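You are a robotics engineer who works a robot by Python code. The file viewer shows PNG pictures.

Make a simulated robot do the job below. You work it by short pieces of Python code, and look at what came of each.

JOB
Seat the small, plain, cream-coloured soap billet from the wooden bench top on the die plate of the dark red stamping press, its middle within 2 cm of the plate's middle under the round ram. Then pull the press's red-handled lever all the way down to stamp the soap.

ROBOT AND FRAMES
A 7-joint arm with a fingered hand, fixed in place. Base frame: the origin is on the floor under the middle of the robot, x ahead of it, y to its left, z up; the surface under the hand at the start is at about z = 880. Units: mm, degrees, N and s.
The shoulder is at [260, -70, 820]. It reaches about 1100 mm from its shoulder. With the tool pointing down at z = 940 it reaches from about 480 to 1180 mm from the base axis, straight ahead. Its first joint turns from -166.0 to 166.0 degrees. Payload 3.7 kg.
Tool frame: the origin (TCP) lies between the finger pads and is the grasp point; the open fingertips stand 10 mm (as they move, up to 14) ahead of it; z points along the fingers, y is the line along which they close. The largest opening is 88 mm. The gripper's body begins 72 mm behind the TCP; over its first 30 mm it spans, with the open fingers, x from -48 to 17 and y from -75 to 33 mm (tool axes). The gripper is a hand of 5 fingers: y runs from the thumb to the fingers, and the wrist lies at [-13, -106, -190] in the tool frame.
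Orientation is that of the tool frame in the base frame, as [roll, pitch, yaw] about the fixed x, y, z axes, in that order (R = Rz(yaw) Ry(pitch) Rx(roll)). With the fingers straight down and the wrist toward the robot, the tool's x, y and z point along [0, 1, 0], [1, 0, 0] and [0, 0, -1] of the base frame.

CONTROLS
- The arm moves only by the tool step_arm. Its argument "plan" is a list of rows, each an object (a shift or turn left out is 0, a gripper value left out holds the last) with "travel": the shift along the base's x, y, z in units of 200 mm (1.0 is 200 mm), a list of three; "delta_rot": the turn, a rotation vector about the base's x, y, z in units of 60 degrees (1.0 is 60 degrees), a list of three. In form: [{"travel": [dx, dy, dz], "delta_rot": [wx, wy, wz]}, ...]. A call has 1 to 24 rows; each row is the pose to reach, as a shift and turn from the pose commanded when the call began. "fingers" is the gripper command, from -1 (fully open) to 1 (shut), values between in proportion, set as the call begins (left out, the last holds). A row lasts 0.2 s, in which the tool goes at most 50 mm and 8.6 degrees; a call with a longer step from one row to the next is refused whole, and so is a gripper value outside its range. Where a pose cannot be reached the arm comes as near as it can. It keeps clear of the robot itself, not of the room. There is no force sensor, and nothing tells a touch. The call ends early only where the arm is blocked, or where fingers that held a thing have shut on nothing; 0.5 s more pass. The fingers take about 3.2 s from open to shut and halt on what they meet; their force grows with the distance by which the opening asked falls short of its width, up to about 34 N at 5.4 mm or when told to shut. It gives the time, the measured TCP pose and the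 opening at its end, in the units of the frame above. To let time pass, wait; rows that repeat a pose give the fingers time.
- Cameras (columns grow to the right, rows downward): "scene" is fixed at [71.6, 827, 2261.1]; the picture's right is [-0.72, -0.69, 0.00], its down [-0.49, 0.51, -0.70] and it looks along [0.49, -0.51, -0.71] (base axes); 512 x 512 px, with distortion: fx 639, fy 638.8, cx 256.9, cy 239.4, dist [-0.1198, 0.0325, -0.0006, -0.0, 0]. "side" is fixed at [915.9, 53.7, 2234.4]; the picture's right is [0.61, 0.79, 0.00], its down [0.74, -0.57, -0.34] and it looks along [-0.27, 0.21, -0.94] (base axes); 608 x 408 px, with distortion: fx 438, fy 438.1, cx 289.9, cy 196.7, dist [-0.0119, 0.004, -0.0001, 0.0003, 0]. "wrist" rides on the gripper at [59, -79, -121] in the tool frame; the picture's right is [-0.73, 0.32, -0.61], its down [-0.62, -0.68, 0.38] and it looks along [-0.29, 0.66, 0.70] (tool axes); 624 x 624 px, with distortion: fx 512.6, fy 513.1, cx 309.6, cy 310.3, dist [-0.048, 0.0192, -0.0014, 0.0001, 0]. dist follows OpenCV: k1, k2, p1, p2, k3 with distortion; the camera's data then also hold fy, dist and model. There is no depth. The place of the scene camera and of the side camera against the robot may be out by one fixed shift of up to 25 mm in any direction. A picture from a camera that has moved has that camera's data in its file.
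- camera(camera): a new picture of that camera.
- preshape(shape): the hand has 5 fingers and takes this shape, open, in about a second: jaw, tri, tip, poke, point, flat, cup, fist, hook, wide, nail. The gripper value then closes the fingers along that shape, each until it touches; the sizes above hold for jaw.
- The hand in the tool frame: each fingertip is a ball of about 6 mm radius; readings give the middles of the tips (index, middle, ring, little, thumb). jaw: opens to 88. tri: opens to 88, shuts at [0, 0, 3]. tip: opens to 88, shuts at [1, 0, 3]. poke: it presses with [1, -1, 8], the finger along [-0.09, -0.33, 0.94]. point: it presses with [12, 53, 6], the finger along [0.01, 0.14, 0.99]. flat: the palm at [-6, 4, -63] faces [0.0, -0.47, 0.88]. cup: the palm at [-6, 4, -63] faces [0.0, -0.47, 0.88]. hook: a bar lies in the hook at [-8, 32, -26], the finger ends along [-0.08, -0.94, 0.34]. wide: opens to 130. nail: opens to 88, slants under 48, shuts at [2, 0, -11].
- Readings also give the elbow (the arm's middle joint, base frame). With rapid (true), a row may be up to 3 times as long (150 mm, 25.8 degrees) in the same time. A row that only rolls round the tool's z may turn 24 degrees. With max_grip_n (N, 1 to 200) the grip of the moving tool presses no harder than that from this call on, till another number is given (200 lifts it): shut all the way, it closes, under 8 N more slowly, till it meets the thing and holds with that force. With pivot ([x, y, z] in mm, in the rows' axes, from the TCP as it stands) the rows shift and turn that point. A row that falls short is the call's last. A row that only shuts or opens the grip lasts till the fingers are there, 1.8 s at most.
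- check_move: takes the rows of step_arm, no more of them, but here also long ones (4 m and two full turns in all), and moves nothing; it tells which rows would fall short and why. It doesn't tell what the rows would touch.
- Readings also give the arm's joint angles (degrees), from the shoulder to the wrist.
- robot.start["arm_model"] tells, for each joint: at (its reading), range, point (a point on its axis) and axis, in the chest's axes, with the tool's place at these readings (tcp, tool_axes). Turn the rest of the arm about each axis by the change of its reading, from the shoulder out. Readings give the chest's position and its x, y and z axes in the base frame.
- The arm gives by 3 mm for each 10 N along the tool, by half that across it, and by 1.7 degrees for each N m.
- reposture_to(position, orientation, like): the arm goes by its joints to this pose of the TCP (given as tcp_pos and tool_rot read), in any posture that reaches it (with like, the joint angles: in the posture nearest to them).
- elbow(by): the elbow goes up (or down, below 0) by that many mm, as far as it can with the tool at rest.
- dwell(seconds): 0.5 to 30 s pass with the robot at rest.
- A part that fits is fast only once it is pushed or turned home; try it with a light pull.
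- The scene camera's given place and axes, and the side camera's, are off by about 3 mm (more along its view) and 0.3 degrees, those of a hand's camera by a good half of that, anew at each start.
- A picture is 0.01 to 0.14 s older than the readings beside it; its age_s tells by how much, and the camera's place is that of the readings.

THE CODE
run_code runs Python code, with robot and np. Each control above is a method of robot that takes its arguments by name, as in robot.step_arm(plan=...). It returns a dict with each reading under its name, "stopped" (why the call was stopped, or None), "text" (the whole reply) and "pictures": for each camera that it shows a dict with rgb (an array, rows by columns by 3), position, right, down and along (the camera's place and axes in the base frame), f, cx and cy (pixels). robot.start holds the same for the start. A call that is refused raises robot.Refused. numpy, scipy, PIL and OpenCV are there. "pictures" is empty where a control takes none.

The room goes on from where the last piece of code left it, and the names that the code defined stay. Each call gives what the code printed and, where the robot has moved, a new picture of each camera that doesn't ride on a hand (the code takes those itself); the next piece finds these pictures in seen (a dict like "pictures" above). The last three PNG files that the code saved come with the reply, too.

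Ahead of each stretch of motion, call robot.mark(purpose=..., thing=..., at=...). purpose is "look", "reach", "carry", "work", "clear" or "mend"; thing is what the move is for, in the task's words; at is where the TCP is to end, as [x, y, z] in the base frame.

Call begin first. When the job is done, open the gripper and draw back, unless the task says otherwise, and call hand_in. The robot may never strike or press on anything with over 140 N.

Request:
begin()

```text
The code runs in /workdir/runs/start0.
clock: 0.0
tcp_pos: [961.0, 167.0, 1074.0]
tool_rot: [-179.9, 0.0, 89.9]
finger_gap: 87.9
shape: jaw
fingertips: [[4.3, 49.7, 2.7], [-9.2, 50.8, 3.6], [-22.2, 49.8, 0.2], [-35.8, 47.3, -16.3], [-0.8, -49.4, 0.8]]
joint angles: [-21.5, 22.8, -1.2, 68.7, -14.5, 54.2, 25.4]
elbow: [464.7, 9.9, 1235.0]
chest position: [261.2, 0.0, 818.8]
chest axes: [[1.0, 0.0, -0.0012], [0.0, 1.0, -0.0001], [0.0012, 0.0001, 1.0]]
at 0 s; pictures: scene, side
```

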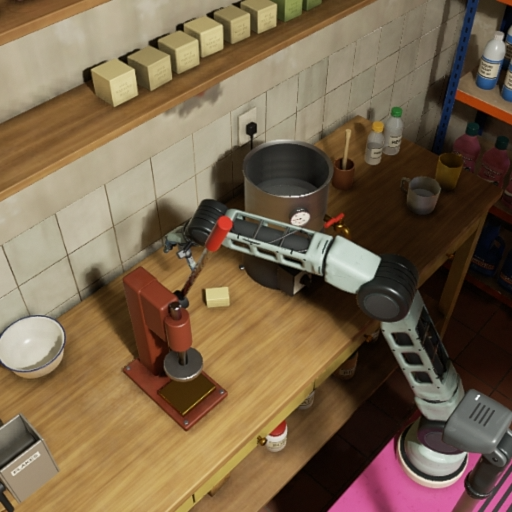

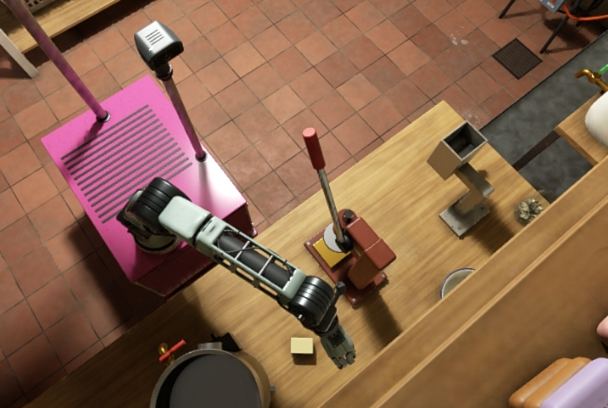

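```python
import numpy as np, cv2
from PIL import Image
print({k:v for k,v in robot.start.items() if k not in('pictures',)})
P=robot.start['pictures']
for k,p in P.items(): print(k,{a:b for a,b in p.items() if a!='rgb'})
def crop(p,box,s,name):
    im=Image.fromarray(p['rgb']).crop(box); im=im.resize((im.width*s,im.height*s),Image.BICUBIC); im.save(name)
crop(P['scene'],(100,190,290,440),5,'a.png')
crop(P['side'],(260,110,430,380),4,'b.png')
w=robot.camera(camera='wrist')
W0=w['pictures']['wrist']
print({a:b for a,b in W0.items() if a!='rgb'})
Image.fromarray(W0['rgb']).save('c.png')
```

```text
{'stopped': None, 'text': 'clock: 0.0\ntcp_pos: [961.0, 167.0, 1074.0]\ntool_rot: [-179.9, 0.0, 89.9]\nfinger_gap: 87.9\nshape: jaw\nfingertips: [[4.3, 49.7, 2.7], [-9.2, 50.8, 3.6], [-22.2, 49.8, 0.2], [-35.8, 47.3, -16.3], [-0.8, -49.4, 0.8]]\njoint angles: [-21.5, 22.8, -1.2, 68.7, -14.5, 54.2, 25.4]\nelbow: [464.7, 9.9, 1235.0]\nchest position: [261.2, 0.0, 818.8]\nchest axes: [[1.0, 0.0, -0.0012], [0.0, 1.0, -0.0001], [0.0012, 0.0001, 1.0]]', 'clock': 0.0, 'tcp_pos': [961.0, 167.0, 1074.0], 'tool_rot': [-179.9, 0.0, 89.9], 'finger_gap': 87.9, 'shape': 'jaw', 'fingertips': [[4.3, 49.7, 2.7], [-9.2, 50.8, 3.6], [-22.2, 49.8, 0.2], [-35.8, 47.3, -16.3], [-0.8, -49.4, 0.8]], 'joint angles': [-21.5, 22.8, -1.2, 68.7, -14.5, 54.2, 25.4], 'elbow': [464.7, 9.9, 1235.0], 'chest position': [261.2, 0.0, 818.8], 'chest axes': [[1.0, 0.0, -0.0012], [0.0, 1.0, -0.0001], [0.0012, 0.0001, 1.0]], 'arm_model': {'at': [-21.48, 22.77, -1.21, 68.68, -14.49, 54.24, 25.38], 'range': [[-164.0, 164.0], [-84.0, 118.0], [-147.0, 147.0], [2.0, 147.0], [-164.0, 164.0], [-115.0, 115.0], [-172.0, 172.0]], 'point': [[-0.8, -70.1, -159.4], [-1.0, -70.1, 0.6], [49.2, -50.3, 129.7], [202.7, 9.3, 414.8], [327.5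, 56.0, 453.4], [591.2, 153.8, 446.7], [633.4, 153.8, 390.8]], 'axis': [[0.0012, 0.0001, -1.0], [-0.3662, 0.9306, -0.0004], [0.359, 0.1416, 0.9225], [-0.348, 0.9375, -0.0085], [0.9373, 0.3477, -0.024], [-0.3418, 0.9035, -0.2584], [0.603, 0.0, -0.7977]], 'slides': [False, False, False, False, False, False, False], 'tcp': [697.3, 166.4, 257.0], 'tool_axes': [[0.0001, 1.0, 0.0001], [1.0, -0.0001, 0.0015], [0.0015, 0.0001, -1.0]]}}
scene {'position': array([  71.6,  827. , 2261.1]), 'right': array([-0.7217, -0.6922,  0.    ]), 'down': array([-0.4921,  0.5131, -0.7032]), 'along': array([ 0.4868, -0.5075, -0.711 ]), 'f': 639.0, 'cx': 256.9, 'cy': 239.4, 'fy': 638.8, 'dist': array([-0.1198,  0.0325, -0.0006, -0.    ,  0.    ]), 'model': 'radial', 'age_s': 0.076}
wrist {'position': array([ 881. ,  226.2, 1195.9]), 'right': array([ 0.3232, -0.726 ,  0.6072]), 'down': array([-0.6806, -0.6241, -0.3839]), 'along': array([ 0.6576, -0.2891, -0.6957]), 'f': 512.6, 'cx': 309.6, 'cy': 310.3, 'fy': 513.1, 'dist': array([-0.048 ,  0.0192, -0.0014,  0.0001,  0.    ]), 'model': 'radial', 'age_s': 0.067}
side {'position': array([ 915.9,   53.7, 2234.4]), 'right': array([0.6108, 0.7918, 0.    ]), 'down': array([ 0.7449, -0.5747, -0.3389]), 'along': array([-0.2683,  0.207 , -0.9408]), 'f': 438.0, 'cx': 289.9, 'cy': 196.7, 'fy': 438.1, 'dist': array([-0.0119,  0.004 , -0.0001,  0.0003,  0.    ]), 'model': 'radial', 'age_s': 0.074}
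{'position': array([ 881. ,  226.2, 1195.9]), 'right': array([ 0.3232, -0.726 ,  0.6072]), 'down': array([-0.6806, -0.6241, -0.3839]), 'along': array([ 0.6576, -0.2891, -0.6957]), 'f': 512.6, 'cx': 309.6, 'cy': 310.3, 'fy': 513.1, 'dist': array([-0.048 ,  0.0192, -0.0014,  0.0001,  0.    ]), 'model': 'radial', 'age_s': 0.067}
at 0 s; pictures: a.png, b.png, c.png
```

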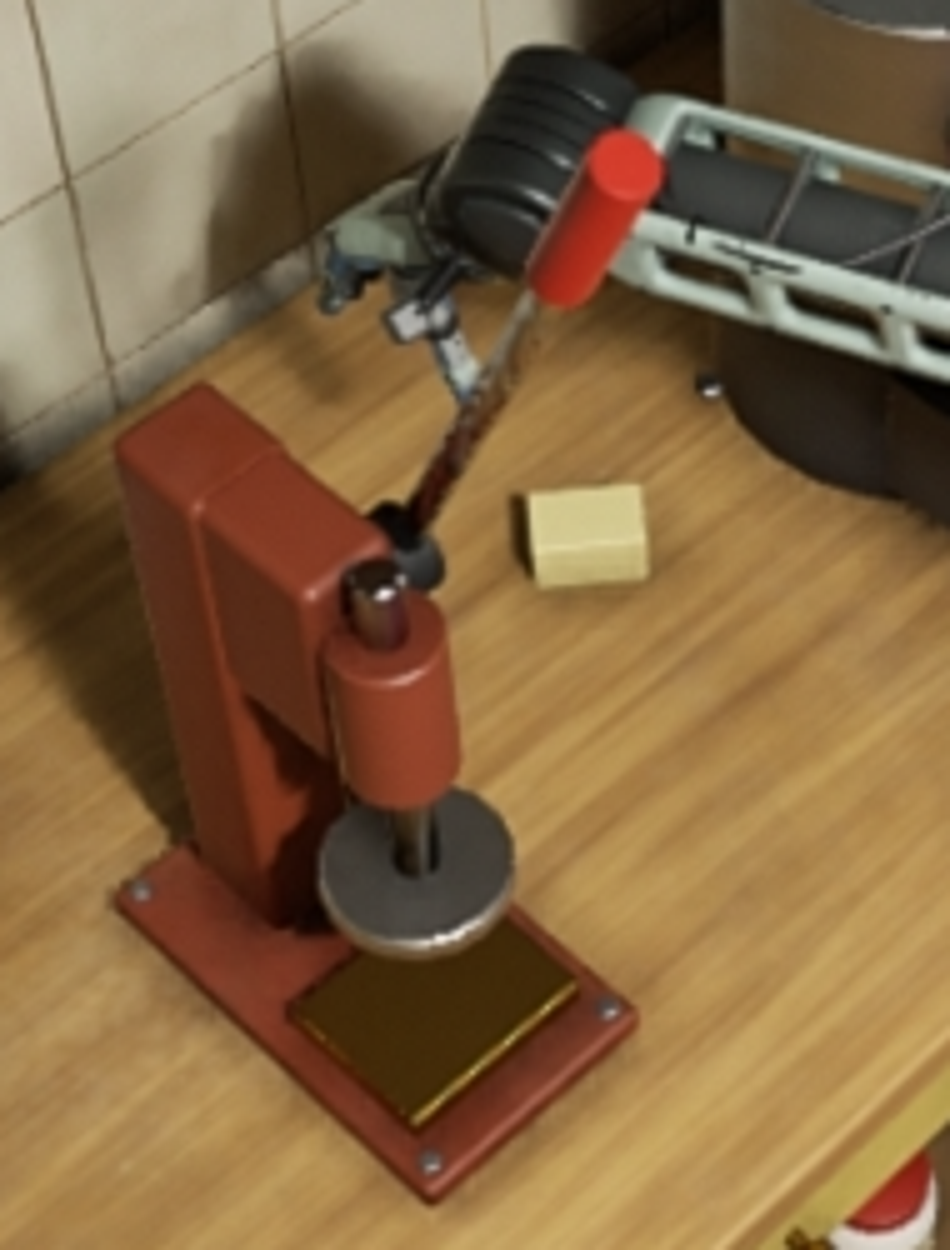

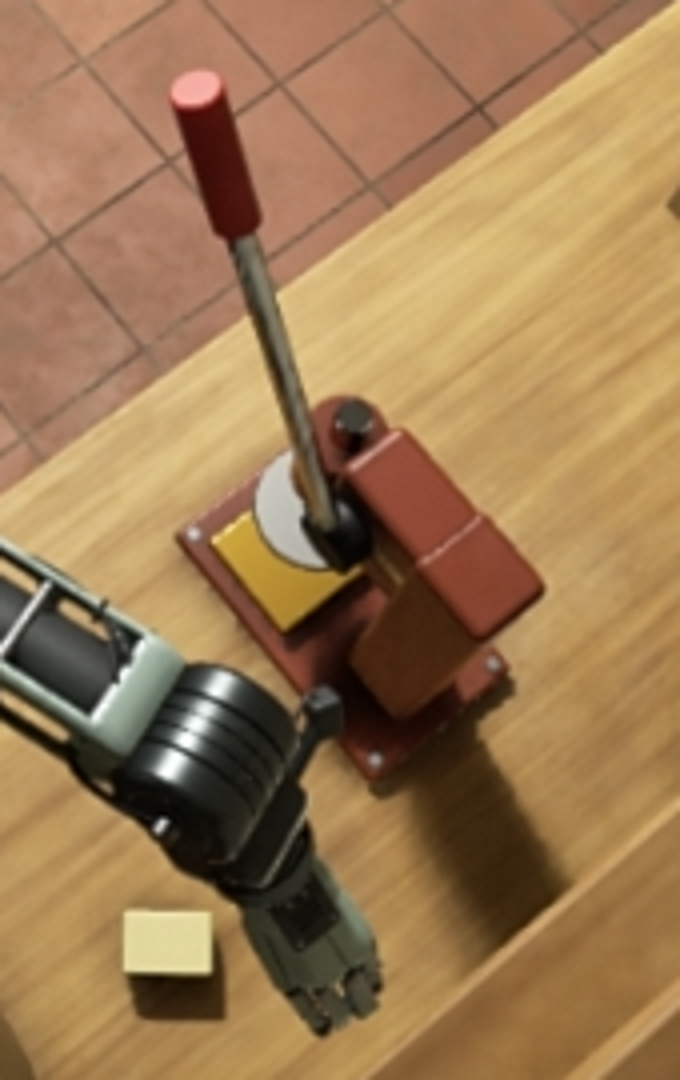

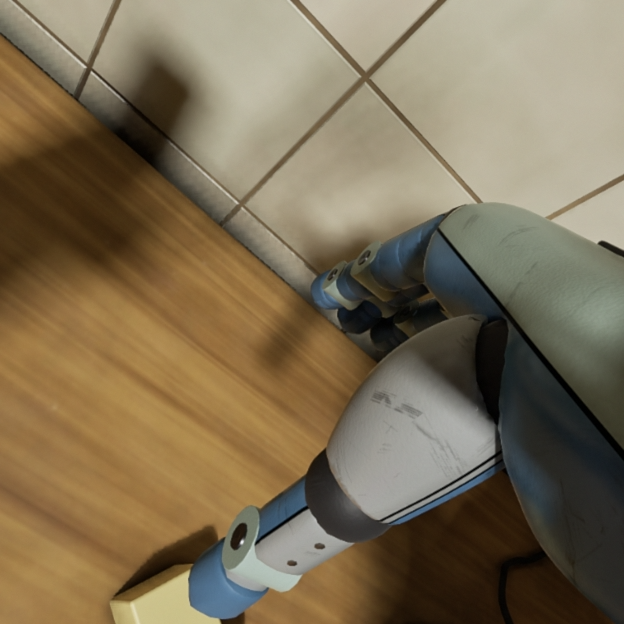

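```python
from scipy.spatial.transform import Rotation as Rot
from scipy.optimize import least_squares
np.set_printoptions(precision=1,suppress=True,linewidth=150)
def Kof(p): return np.array([[p['f'],0,p['cx']],[0,p['fy'],p['cy']],[0,0,1.]])
def Rof(p): return np.array([p['right'],p['down'],p['along']])
def ray(p,uv):
    n=cv2.undistortPoints(np.array([[uv]],float),Kof(p),np.array(p['dist']))[0,0]
    d=Rof(p).T@np.array([n[0],n[1],1]); return np.array(p['position'],float),d/np.linalg.norm(d)
def proj(p,X):
    X=np.atleast_2d(np.array(X,float)); c=(X-p['position'])@Rof(p).T
    return cv2.projectPoints(c,np.zeros(3),np.zeros(3),Kof(p),np.array(p['dist']))[0][:,0]
def onz(p,uv,z):
    o,d=ray(p,uv); return o+d*(z-o[2])/d[2]
def tri(*obs):
    A=np.zeros((3,3));b=np.zeros(3);rs=[ray(p,uv) for p,uv in obs]
    for o,d in rs:
        M=np.eye(3)-np.outer(d,d);A+=M;b+=M@o
    X=np.linalg.solve(A,b)
    return X,[round(float(np.linalg.norm(np.cross(X-o,d))),1) for o,d in rs]
S,D=P['scene'],P['side']
a=lambda x,y:(100+(x+.5)/5-.5,190+(y+.5)/5-.5)
b=lambda x,y:(260+(x+.5)/4-.5,110+(y+.5)/4-.5)
for n,u,v in [('handle top',(624,165),(197,89)),('ram top',(374,579),(353,415)),('screw FR',(608,1009),(194,533)),('screw BL',(139,890),(493,663)),
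 ('plate FR',(579,984),(212,540)),('col top BL',(117,442),(544,588)),('col top BR',(204,381),(481,640)),('handle bot',(563,280),(238,222)),('hub',(410,545),(338,537))]:
    print(n,*tri((S,a(*u)),(D,b(*v))))
crop(S,(195,278,240,316),20,'a.png')
crop(D,(280,326,325,370),20,'b.png')
crop(D,(295,190,405,315),9,'c.png')
```

```text
handle top [ 637.8  312.9 1529.3] [1.0, 1.0]
ram top [ 753.   354.9 1249.3] [2.2, 2.2]
screw FR [695.7 297.4 917. ] [2.3, 2.3]
screw BL [911.5 413.2 917.3] [2.6, 2.6]
plate FR [710.2 302.4 929.1] [2.0, 2.0]
col top BL [ 897.7  377.5 1237.3] [1.2, 1.2]
col top BR [ 898.2  328.8 1237.3] [1.5, 1.5]
handle bot [ 674.7  312.4 1447.9] [0.3, 0.3]
hub [ 795.   310.2 1196.6] [2.3, 2.3]
at 0 s; pictures: a.png, b.png, c.png
```

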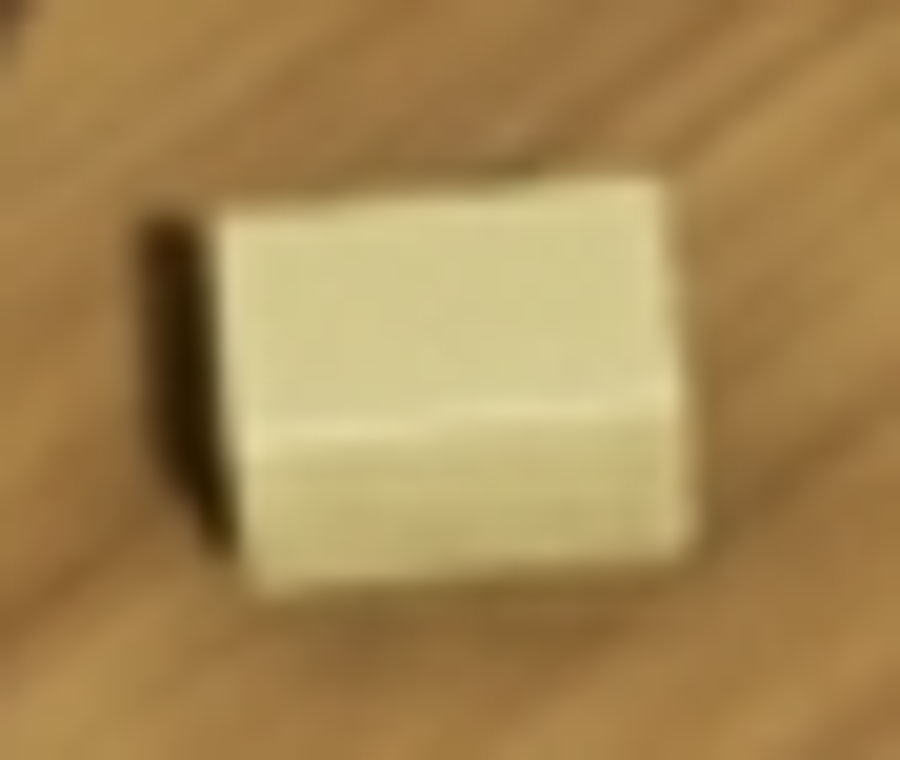

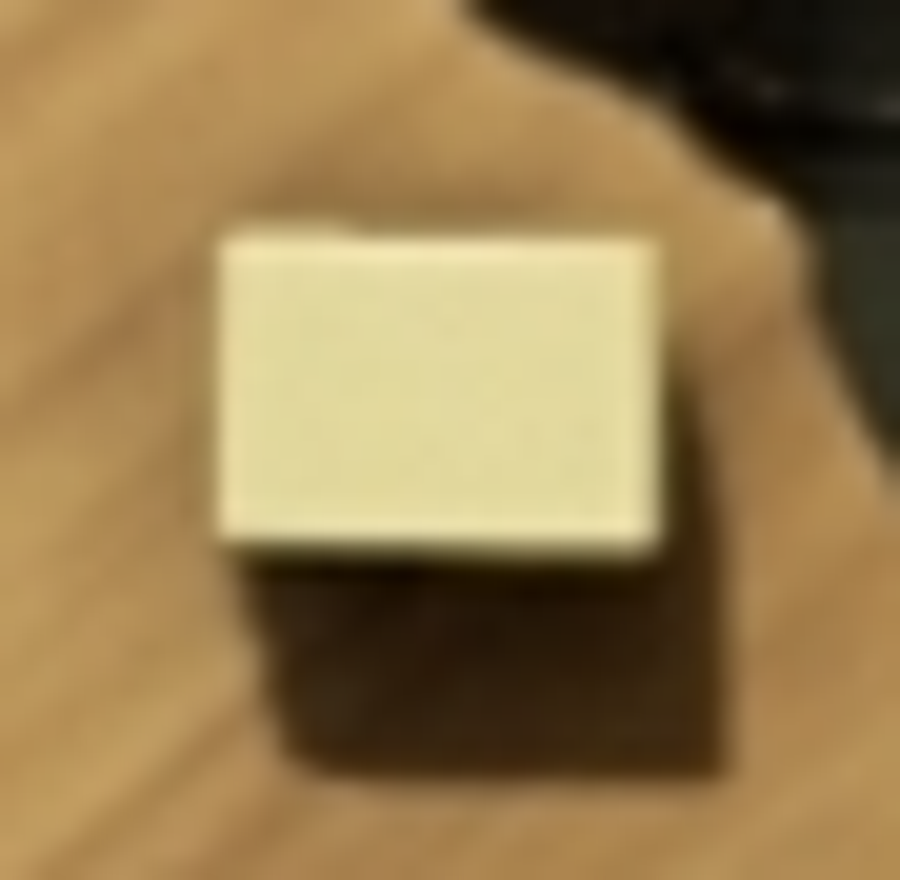

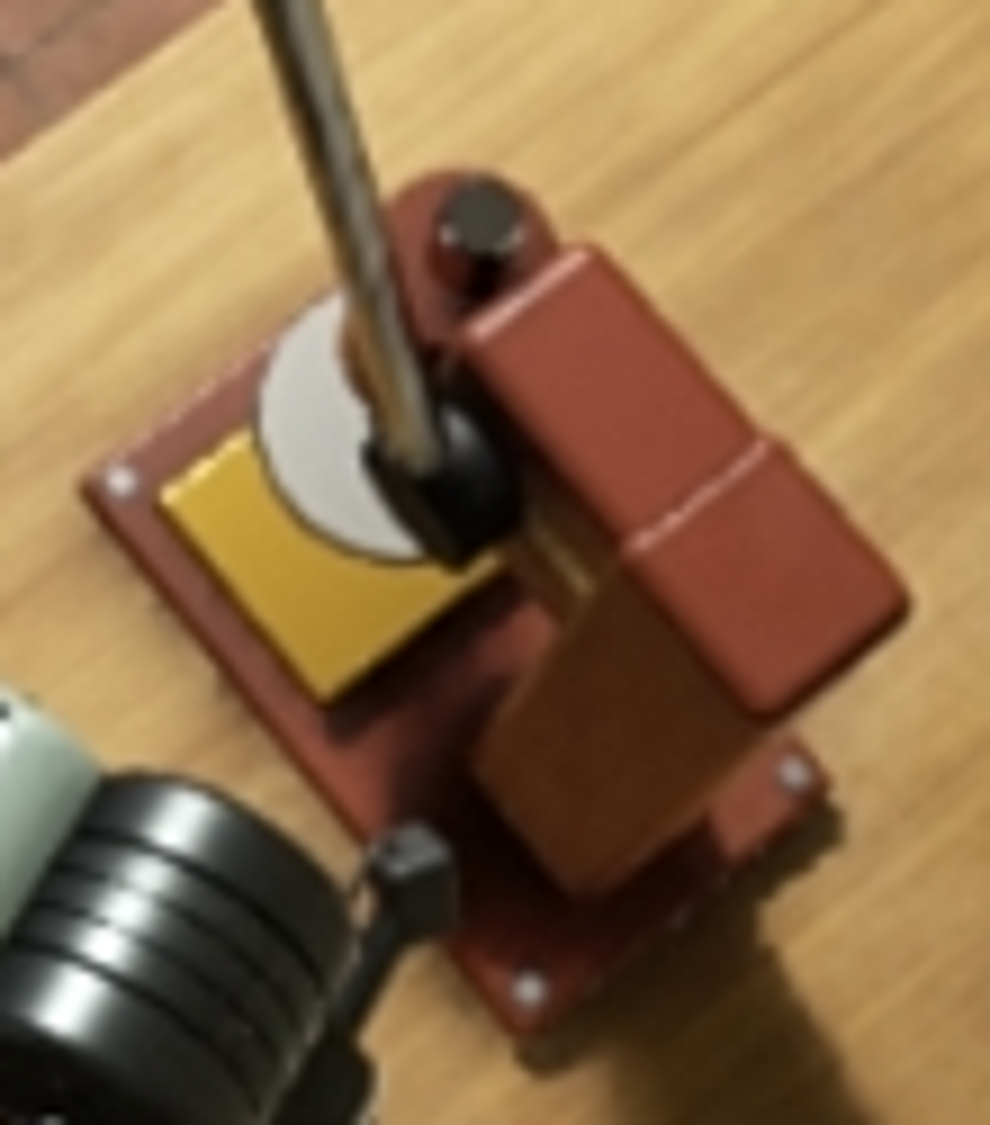

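```python
def mk(x0,y0,s): return lambda x,y:(x0+(x+.5)/s-.5,y0+(y+.5)/s-.5)
a2=mk(195,278,20); b2=mk(280,326,20); c2=mk(295,190,9)
# scene: TL, TR, BR, BL ; side
sc=[(210,208),(664,174),(686,408),(238,440)]
sd=[(661,556),(216,544),(219,228),(659,237)]
C=[]
for u,v in zip(sc,sd):
    X,e=tri((S,a2(*u)),(D,b2(*v)));C.append(X);print(X,e,proj(W0,X))
C=np.array(C);print(C.mean(0),[np.linalg.norm(C[i]-C[i-1]) for i in range(4)])
for i,u in ((3,(255,598)),(2,(698,558))):
    for z in (880,890,900,905,910): print(z,proj(S,[C[i,0],C[i,1],z]),a2(*u))
for u in [(579,984),(415,1120),(290,1008)]: print('plate',onz(S,a(*u),927))
for u in [(160,495),(322,703)]: print('plate',onz(D,c2(*u),927))
for u in [(120,481),(529,989),(793,772)]: print('screw',onz(D,c2(*u),917))
for u in [(608,1009),(430,1161),(139,890)]: print('screw',onz(S,a(*u),917))
for z in (1000,1020,1030,1040,1050): print(z,onz(S,a(416,862),z),onz(D,c2(400,420),z))
Rt=Rot.from_euler('xyz',robot.start['tool_rot'],degrees=True).as_matrix()
tips=np.array(robot.start['fingertips'])@Rt.T+robot.start['tcp_pos']
def over(p,box,s,pts,name,r=4):
    im=Image.fromarray(p['rgb']).crop(box); im=np.array(im.resize((im.width*s,im.height*s),Image.BICUBIC))
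    for uv in proj(p,pts):
        cv2.circle(im,(int((uv[0]-box[0]+.5)*s),int((uv[1]-box[1]+.5)*s)),r,(0,255,0),1)
    Image.fromarray(im).save(name)
pts=np.vstack([tips,W0['position']])
over(S,(150,200,230,290),11,pts,'a.png');over(D,(295,270,375,380),10,pts,'b.png')
crop(W0,(80,500,280,624),5,'c.png')
```

```text
[954.5 107.4 929.8] [2.5, 2.5] [[212.1 548.9]]
[915.2  59.1 928.2] [2.7, 2.7] [[250.8 668.7]]
[882.4  85.9 929.1] [3.5, 3.5] [[178.6 724.9]]
[920.9 133.7 931.6] [2.4, 2.4] [[138.7 590.8]]
[918.3  96.5 929.6] [np.float64(42.76019464313247), np.float64(62.36515057589958), np.float64(42.39133886477241), np.float64(61.414416772758884)]
880 [[208.4 311.5]] (207.275, 307.425)
890 [[208.2 309.2]] (207.275, 307.425)
900 [[208.  306.9]] (207.275, 307.425)
905 [[207.9 305.7]] (207.275, 307.425)
910 [[207.7 304.6]] (207.275, 307.425)
880 [[230.6 309.2]] (229.425, 305.425)
890 [[230.5 306.9]] (229.425, 305.425)
900 [[230.4 304.6]] (229.425, 305.425)
905 [[230.4 303.5]] (229.425, 305.425)
910 [[230.3 302.3]] (229.425, 305.425)
plate [712.6 303.  927. ]
plate [714.3 407.3 927. ]
plate [802.4 409.  927. ]
plate [707.8 300.7 927. ]
plate [796.2 299.2 927. ]
screw [694.  294.9 917. ]
screw [909.5 295.  917. ]
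screw [909.3 410.9 917. ]
screw [697.2 299.  917. ]
screw [698.1 413.7 917. ]
screw [913.7 414.8 917. ]
1000 [ 780.4  339.1 1000. ] [ 747.4  363.7 1000. ]
1020 [ 769.2  346.9 1020. ] [ 750.1  358.6 1020. ]
1030 [ 763.5  350.7 1030. ] [ 751.5  356.1 1030. ]
1040 [ 757.9  354.6 1040. ] [ 752.8  353.6 1040. ]
1050 [ 752.3  358.5 1050. ] [ 754.2  351.1 1050. ]
at 0 s; pictures: a.png, b.png, c.png
```

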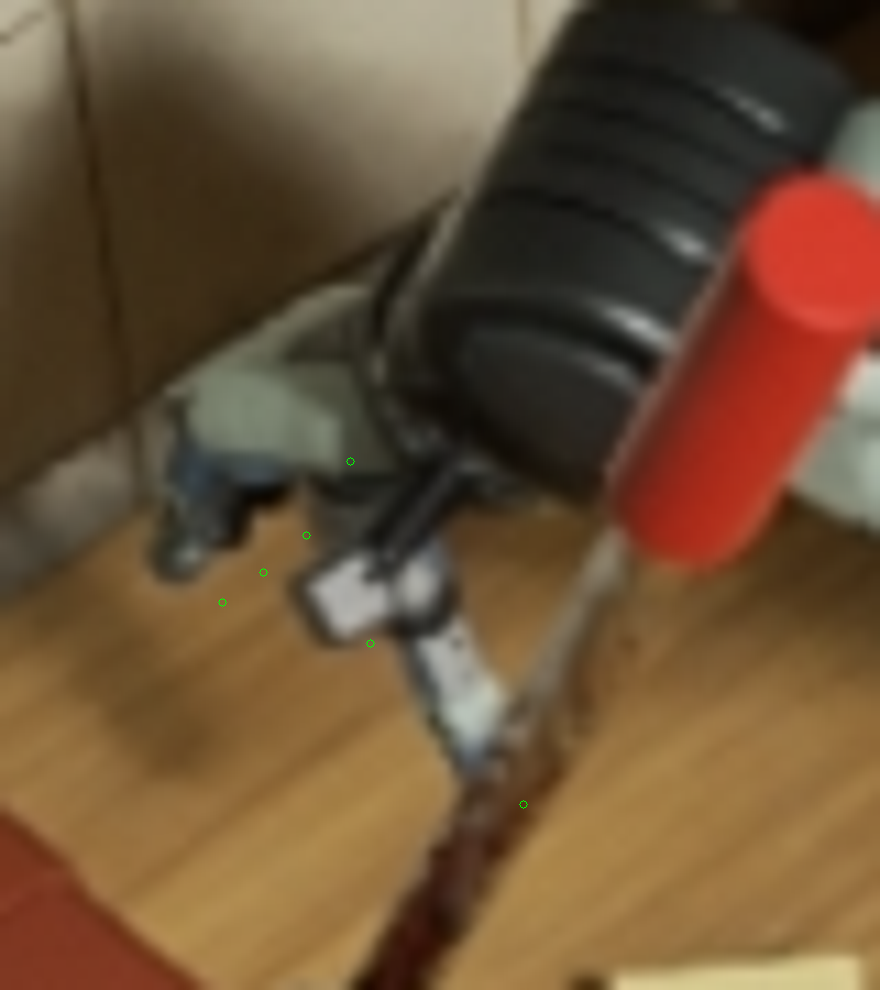

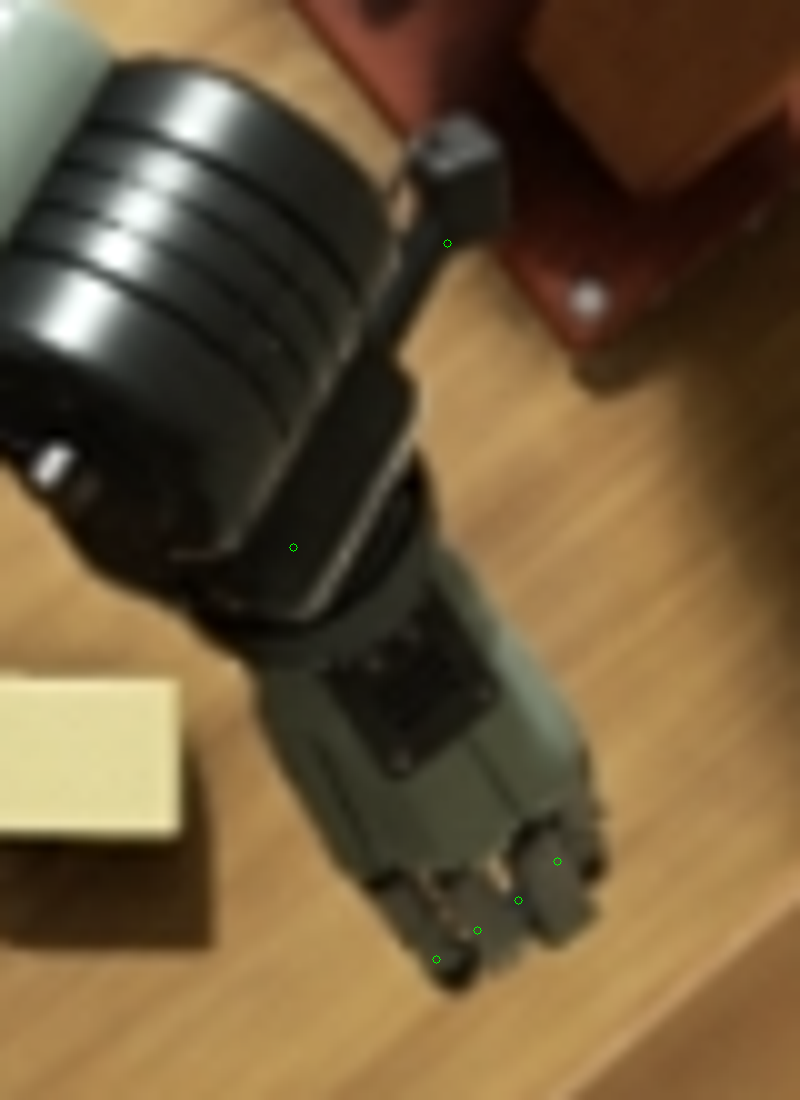

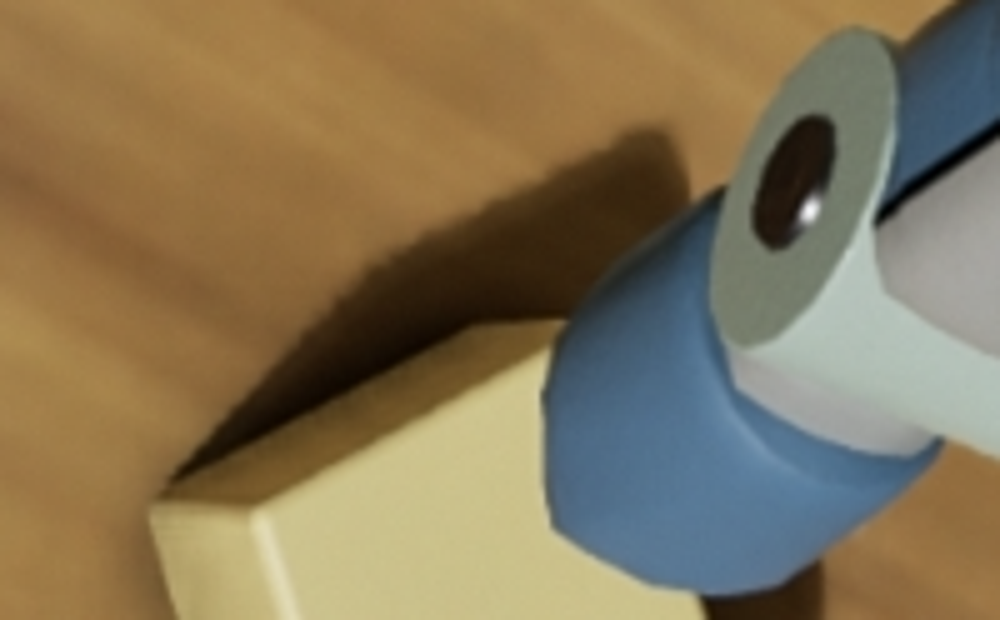

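```python
w2=mk(80,500,5); a3=mk(150,200,11); b3=mk(295,270,10)
print(onz(W0,w2(150,505),880),onz(W0,w2(470,322),880),onz(W0,w2(258,512),912))
def sh(p,s,r=(0,0,0)):
    q=dict(p);q['position']=p['position']+np.array(s)
    M=Rot.from_rotvec(np.radians(r)).as_matrix()
    for k in('right','down','along'): q[k]=M@p[k]
    return q
def box(x):
    cx,cy,th,L,Wd,H,z0=x
    u=np.array([np.cos(np.radians(th)),np.sin(np.radians(th)),0]);v=np.array([u[1],-u[0],0])
    c=np.array([cx,cy,z0])
    B=np.array([c+u*L/2+v*Wd/2,c-u*L/2+v*Wd/2,c-u*L/2-v*Wd/2,c+u*L/2-v*Wd/2])
    return B,B+[0,0,H]
pairs=[(a(624,165),b(197,89)),(a(374,579),b(353,415)),(a(608,1009),c2(120,481)),(a(139,890),c2(793,772))]
def res(x):
    s=x[:3];S1=sh(S,s+x[10:13],x[13:16]);D1=sh(D,s+x[16:19],x[19:22]);B,T=box(x[3:10])
    r=[(proj(S1,T)-[a2(*u) for u in sc]).ravel()/.4,(proj(D1,T)-[b2(*u) for u in sd]).ravel()/.4,
       (proj(S1,B[[3,2]])-[a2(255,598),a2(698,558)]).ravel()/.4,
       (proj(W0,[B[3],B[0],T[3]])-[w2(150,505),w2(470,322),w2(258,512)]).ravel()/2.5,
       (proj(S1,tips[[0,4]])-[a3(178,558),a3(478,762)]).ravel()/.8,
       x[10:13]/3,x[16:19]/3,x[13:16]/.2,x[19:22]/.2,[(x[9]-880)/4]]
    for u,v in pairs:
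        X,e=tri((S1,u),(D1,v)); r+= [(proj(S1,X)[0]-u)/.4,(proj(D1,X)[0]-v)/.4]
    return np.concatenate(r)
f=least_squares(res,np.r_[0,0,-17,918,96,52,62,42,32,880,np.zeros(12)],diff_step=None)
print(f.x,f.cost)
x=f.x;S1=sh(S,x[:3]+x[10:13],x[13:16]);D1=sh(D,x[:3]+x[16:19],x[19:22]);cal=x.copy()
for n,u,v in [('handle top',(624,165),(197,89)),('ram top',(374,579),(353,415)),('screw FR',(608,1009),(194,533)),('screw BL',(139,890),(493,663)),
 ('plate FR',(579,984),(212,540)),('col top BL',(117,442),(544,588)),('col top BR',(204,381),(481,640)),('handle bot',(563,280),(238,222)),('hub',(410,545),(338,537))]:
    print(n,*tri((S1,a(*u)),(D1,b(*v))))
over(S1,(150,200,230,290),11,pts,'a.png');over(D1,(295,270,375,380),10,pts,'b.png')
crop(S,(145,280,235,435),8,'c.png')
```

```text
[917.8 127.9 880. ] [949.6 104.  880. ] [918.  127.7 912. ]
[ -3.6  -5.2 -15.9 914.5  91.4  51.   61.6  41.7  33.4 880.1   0.1   0.1  -0.   -0.1   0.1   0.   -0.1  -0.1   0.    0.1  -0.1   0. ] 3.951987196474553
handle top [ 634.1  307.7 1513.2] [0.3, 0.3]
ram top [ 749.3  349.8 1233.3] [0.3, 0.3]
screw FR [691.9 292.3 900.8] [0.4, 0.4]
screw BL [907.7 408.2 901.2] [0.2, 0.2]
plate FR [706.4 297.3 913. ] [0.6, 0.6]
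col top BL [ 894.   372.4 1221.2] [0.8, 0.8]
col top BR [ 894.5  323.8 1221.1] [0.5, 0.5]
handle bot [ 670.9  307.3 1431.9] [1.2, 1.2]
hub [ 791.2  305.2 1180.5] [4.3, 4.3]
at 0 s; pictures: a.png, b.png, c.png
```

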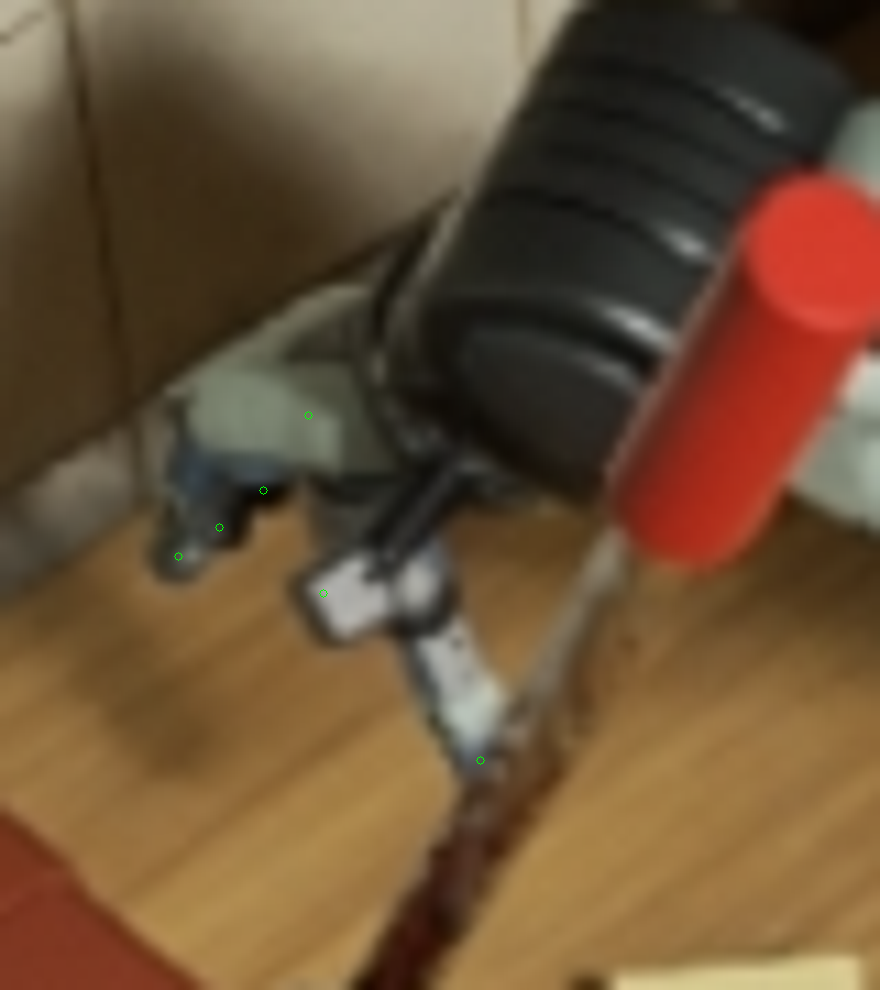

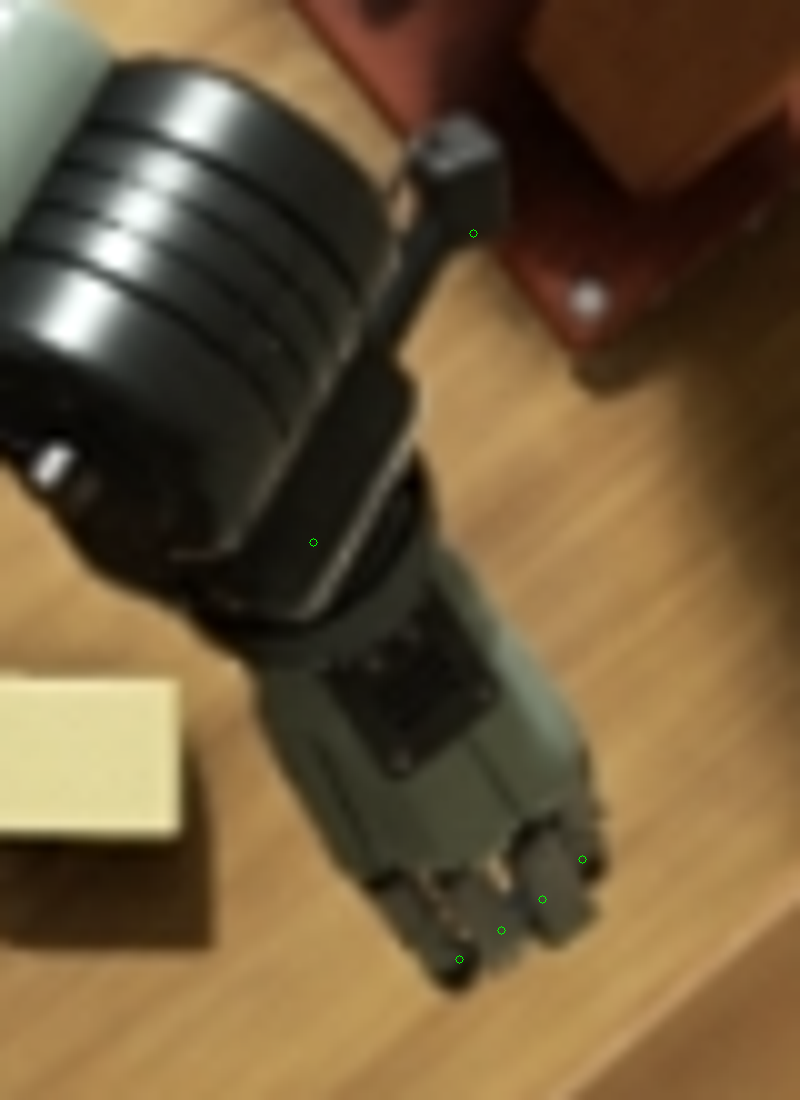

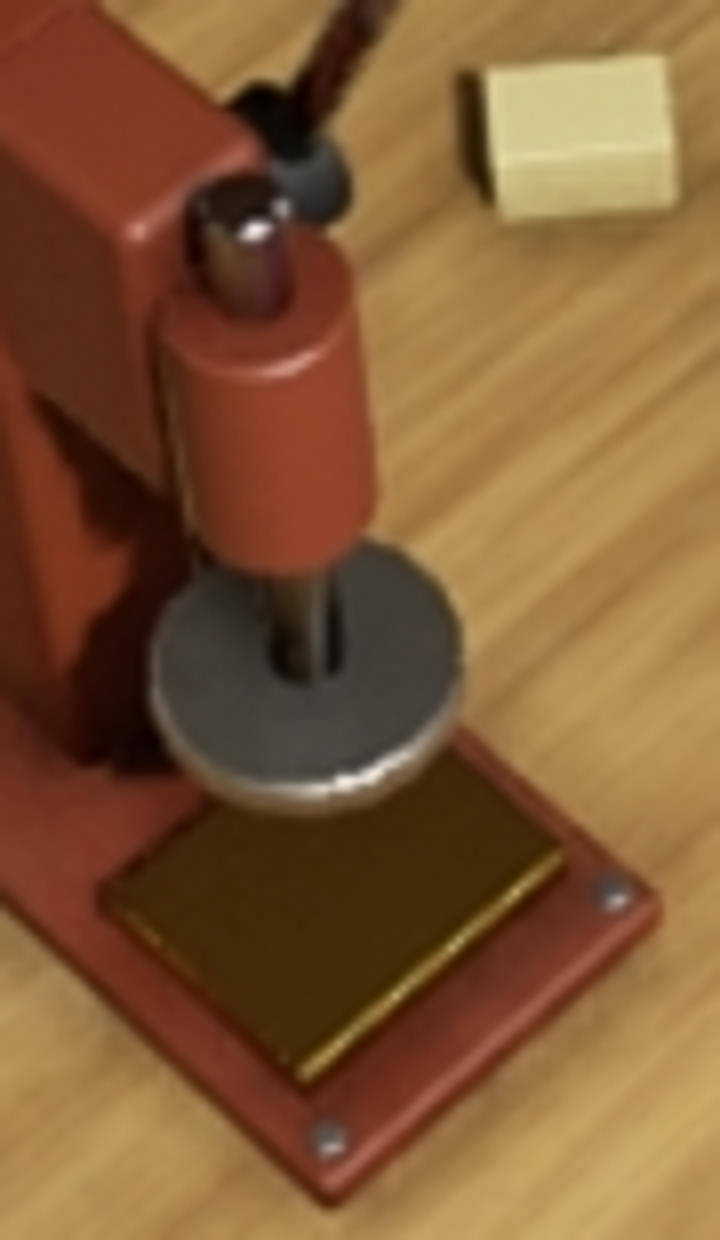

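```python
# average several pictures to cut grain
def avg(cam,n=6):
    ps=[robot.camera(camera=cam)['pictures'][cam] for _ in range(n)]
    q=dict(ps[-1]);q['rgb']=np.mean([p['rgb'] for p in ps],0).round().astype(np.uint8);return q
def fixS(p): return sh(p,cal[:3]+cal[10:13],cal[13:16])
def fixD(p): return sh(p,cal[:3]+cal[16:19],cal[19:22])
c3=mk(145,280,8)
for u in [(568,852),(303,1076),(103,893)]: print('plate',onz(S1,c3(*u),910))
for u in [(160,495),(322,703)]: print('plate',onz(D1,c2(*u),910))
def circ(c,r,n=48):
    t=np.linspace(0,2*np.pi,n,endpoint=False);return np.c_[c[0]+r*np.cos(t),c[1]+r*np.sin(t),np.full(n,c[2])]
eS=[(153,680),(165,625),(200,578),(380,541),(430,580),(462,650),(445,715),(400,758),(340,781),(270,783),(205,757),(170,722)]
eD=[(335,298),(290,335),(260,400),(265,460),(300,520),(350,552),(410,562)]
def r2(x):
    return [np.linalg.norm(onz(S1,c3(*u),x[2])[:2]-x[:2])-x[3] for u in eS]+[np.linalg.norm(onz(D1,c2(*u),x[2])[:2]-x[:2])-x[3] for u in eD]
g=least_squares(r2,[750,350,1030,45]);print(g.x,g.fun)
for z in (1010,1013,1016,1019,1022): print(z,np.linalg.norm(onz(S1,c3(315,813),z)[:2]-g.x[:2]))
over(S1,(145,280,235,435),8,np.vstack([circ(g.x[:3],g.x[3]),circ(g.x[:3]-[0,0,14],g.x[3])]),'a.png',2)
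crop(S,(220,120,380,310),6,'b.png');crop(D,(130,300,330,408),5,'c.png')
```

```text
plate [707.8 294.8 910. ]
plate [708.4 401.3 910. ]
plate [797.4 402.1 910. ]
plate [705.6 297.8 910. ]
plate [794.1 296.3 910. ]
[ 751.   347.9 1026.6   43.3] [ 0.9 -0.2 -0.6  0.5 -1.   0.3  1.   0.5 -0.5 -0.7 -0.6  0.1  1.  -0.3 -0.6 -0.7  0.1  0.3  0.6]
1010 41.27721592269107
1013 43.18412143804951
1016 45.092091768872265
1019 47.0009972391757
1022 48.910728358204146
at 0 s; pictures: a.png, b.png, c.png
```

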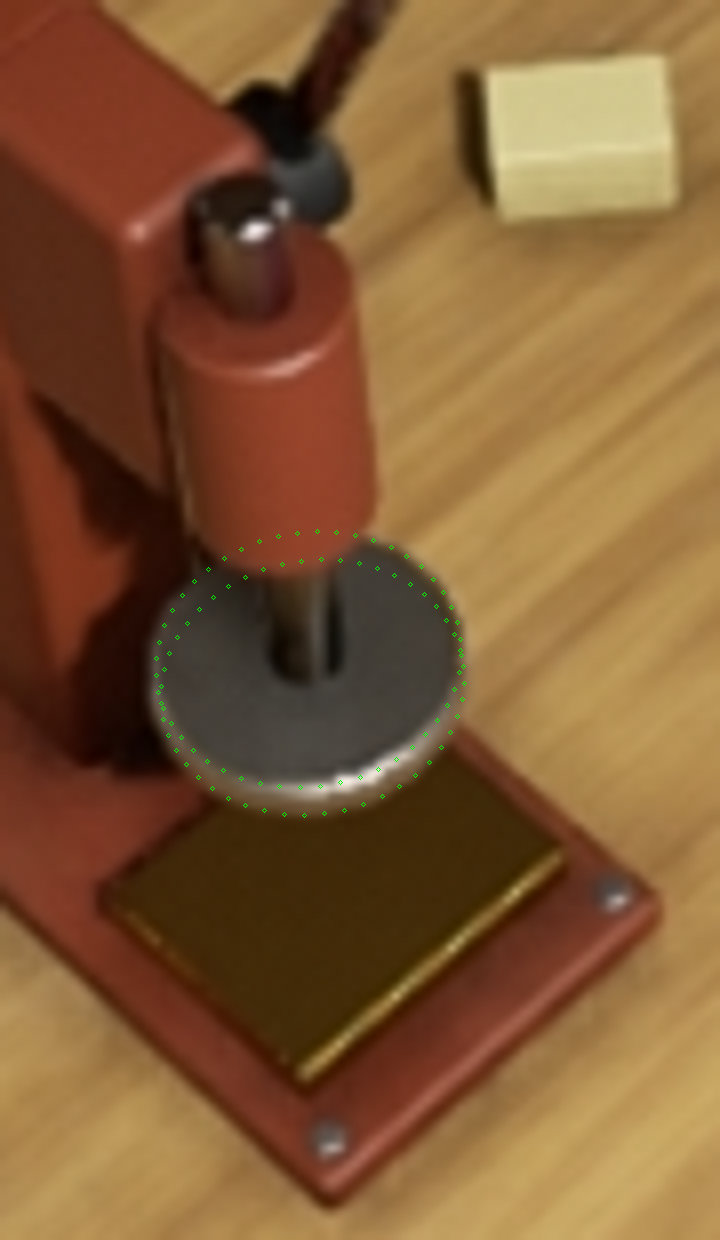

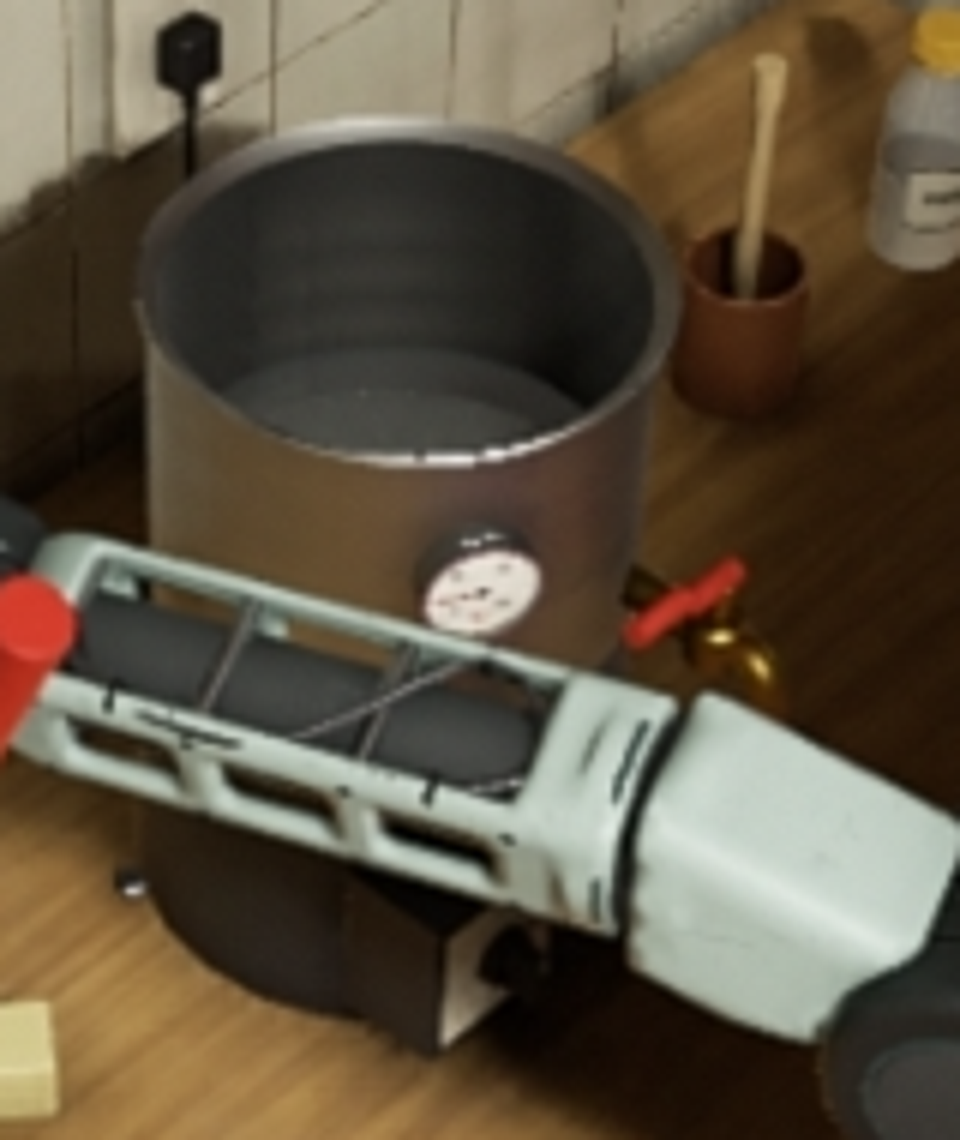

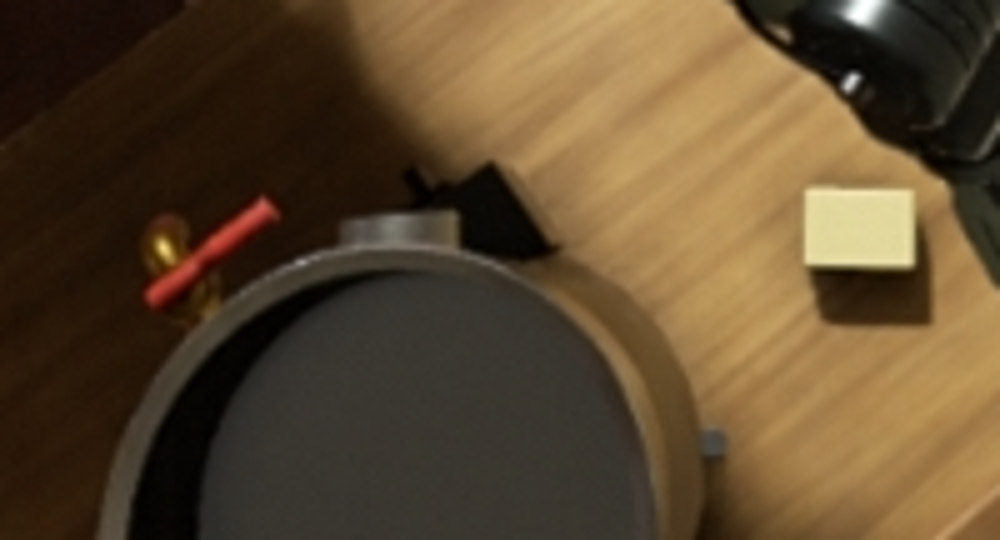

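```python
a4=mk(220,120,6);b4=mk(130,300,5)
eS=[(137,290),(200,170),(390,118),(600,175),(682,300),(610,420),(420,468),(230,415)]
eD=[(100,530),(140,400),(230,295),(390,242),(540,280),(630,380),(662,520)]
g=least_squares(lambda x:[np.linalg.norm(onz(S1,a4(*u),x[2])[:2]-x[:2])-x[3] for u in eS]+[np.linalg.norm(onz(D1,b4(*u),x[2])[:2]-x[:2])-x[3] for u in eD],[900,-130,1150,120]);print('pot rim',g.x,g.fun)
print('tap',tri((S1,a4(634,636)),(D1,b4(270,208))),tri((S1,a4(738,570)),(D1,b4(152,300))))
print('gauge',tri((S1,a4(482,590)),(D1,b4(400,215))))
print('box',onz(S1,a4(437,1055),880),tri((S1,a4(443,938)),(D1,b4(492,163))))
print('wrist cap',tri((S1,a(490,225)),(D1,b(262,715))))
AM=robot.start['arm_model'];CP=np.array(robot.start['chest position']);CA=np.array(robot.start['chest axes']).T
def fk(q):
    R=np.eye(3);t=np.zeros(3);pts=[];axs=[]
    for i in range(7):
        p=np.array(AM['point'][i]);ax=np.array(AM['axis'][i]);ax=ax/np.linalg.norm(ax)
        pts.append(CP+CA@(R@p+t));axs.append(CA@R@ax)
        Ri=Rot.from_rotvec(ax*np.radians(q[i]-AM['at'][i])).as_matrix()
        t=t+R@(p-Ri@p);R=R@Ri
    return CP+CA@(R@np.array(AM['tcp'])+t),CA@R@np.array(AM['tool_axes']).T,np.array(pts),np.array(axs)
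p,R,J,AX=fk(AM['at']);print(p,J,(J-p)@R)
lim=np.array(AM['range'])
def ik(p,R,q0,w=.02):
    q0=np.array(q0,float)
    def r(q):
        pp,RR,_,_=fk(q);return np.r_[pp-p,np.degrees(Rot.from_matrix(RR@R.T).as_rotvec())*5,w*(q-q0)]
    s=least_squares(r,np.clip(q0,lim[:,0]+.1,lim[:,1]-.1),bounds=(lim[:,0],lim[:,1]));return s.x,np.linalg.norm(s.fun[:6])
R0=np.array([[0,1,0],[1,0,0],[0,0,-1.]]).T
def rot(ax,d): return Rot.from_euler(ax,d,degrees=True).as_matrix()
def Rg(yaw,tb,ta=0): return rot('z',yaw)@rot('y',-ta)@rot('x',tb)@R0
for tb in (35,45):
  for name,pp,yaw in (('grasp',[908,84,902],-39),('place',[751,338,933],0),('place',[751,338,933],-20),('place',[745,340,933],-39)):
    R=Rg(yaw,tb);q,e=ik(np.array(pp),R,AM['at']);J=fk(q)[2]
    print(tb,name,yaw,q,round(e,1),'elbow',J[3],'wrist',J[5],J[6])
print(np.round(Rg(0,45)*100))
```

```text
pot rim [ 888.7 -149.7 1224.   116.4] [-1.3  2.1  0.5 -1.6 -1.1  1.7  1.3 -2.1  0.   0.4  0.5 -1.6  0.6  1.  -0.5]
tap (array([ 738.5, -130.1, 1131.2]), [1.3, 1.3]) (array([ 737.5, -198.6, 1123.4]), [0.4, 0.4])
gauge (array([ 782.1,  -79.8, 1163.2]), [0.7, 0.7])
box [778.8 -65.1 880. ] (array([767.1, -48.2, 984.4]), [0.7, 0.7])
wrist cap (array([ 852.1,  192.6, 1251.9]), [1.5, 1.5])
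[ 958.8  166.4 1074.9] [[ 260.2  -70.1  659.4]
 [ 260.2  -70.1  819.4]
 [ 310.6  -50.3  948.4]
 [ 464.4    9.3 1233.4]
 [ 589.2   56.  1271.8]
 [ 852.9  153.8 1264.8]
 [ 895.1  153.8 1208.8]] [[-236.6 -698.7  415.3]
 [-236.6 -698.7  255.3]
 [-216.8 -648.3  126.3]
 [-157.1 -494.3 -158.6]
 [-110.4 -369.5 -197. ]
 [ -12.6 -105.8 -189.9]
 [ -12.6  -63.7 -133.9]]
35 grasp -39 [-52.2  17.9 -44.7 113.    3.2   6.   62.5] 0.0 elbow [ 388.7   47.2 1254.2] wrist [ 750.8   57.9 1050.3] [ 803.7   56.4 1004.5]
35 place 0 [-35.3   8.8   1.8 114.6   0.1   7.5  48.9] 0.0 elbow [ 351.6   -3.8 1273.9] wrist [ 645.2  218.8 1081.3] [ 687.3  250.9 1035.5]
35 place -20 [-49.5   9.1  -6.6 114.3 -60.6  21.2 126.4] 0.1 elbow [ 338.4   13.9 1273.5] wrist [ 610.8  262.2 1081.3] [ 661.4  277.9 1035.5]
35 place -39 [-49.7  11.4  -0.2 111.1 -63.2  41.3 144.6] 0.0 elbow [ 346.6   31.7 1268.3] wrist [ 587.8  314.  1081.3] [ 640.7  312.4 1035.5]
45 grasp -39 [-33.5  14.1 -23.6 117.4  20.6  -5.9  46.7] 0.0 elbow [ 395.2   -0.7 1262.5] wrist [ 735.7   39.3 1027.4] [793.3  43.6 987.8]
45 place 0 [-50.5   9.1 -17.5 118.3 104.3  10.1 -49. ] 0.1 elbow [ 341.9    9.2 1273.7] wrist [ 645.2  194.8 1058.4] [ 687.4  234.4 1018.9]
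45 place -20 [-28.4   8.4  15.  119.1 -95.1  17.8 164.2] 0.1 elbow [ 349.8   -9.2 1275.1] wrist [ 602.6  239.8 1058.4] [ 655.7  262.5 1018.9]
45 place -39 [-43.7  10.3   6.5 116.4 -80.4  37.7 166.1] 0.0 elbow [ 346.5   18.9 1271. ] wrist [ 572.7  295.4 1058.4] [ 630.3  299.6 1018.8]
[[  0. 100.   0.]
 [ 71.   0.  71.]
 [ 71.   0. -71.]]
at 0 s; pictures: none, as the robot has not moved
```

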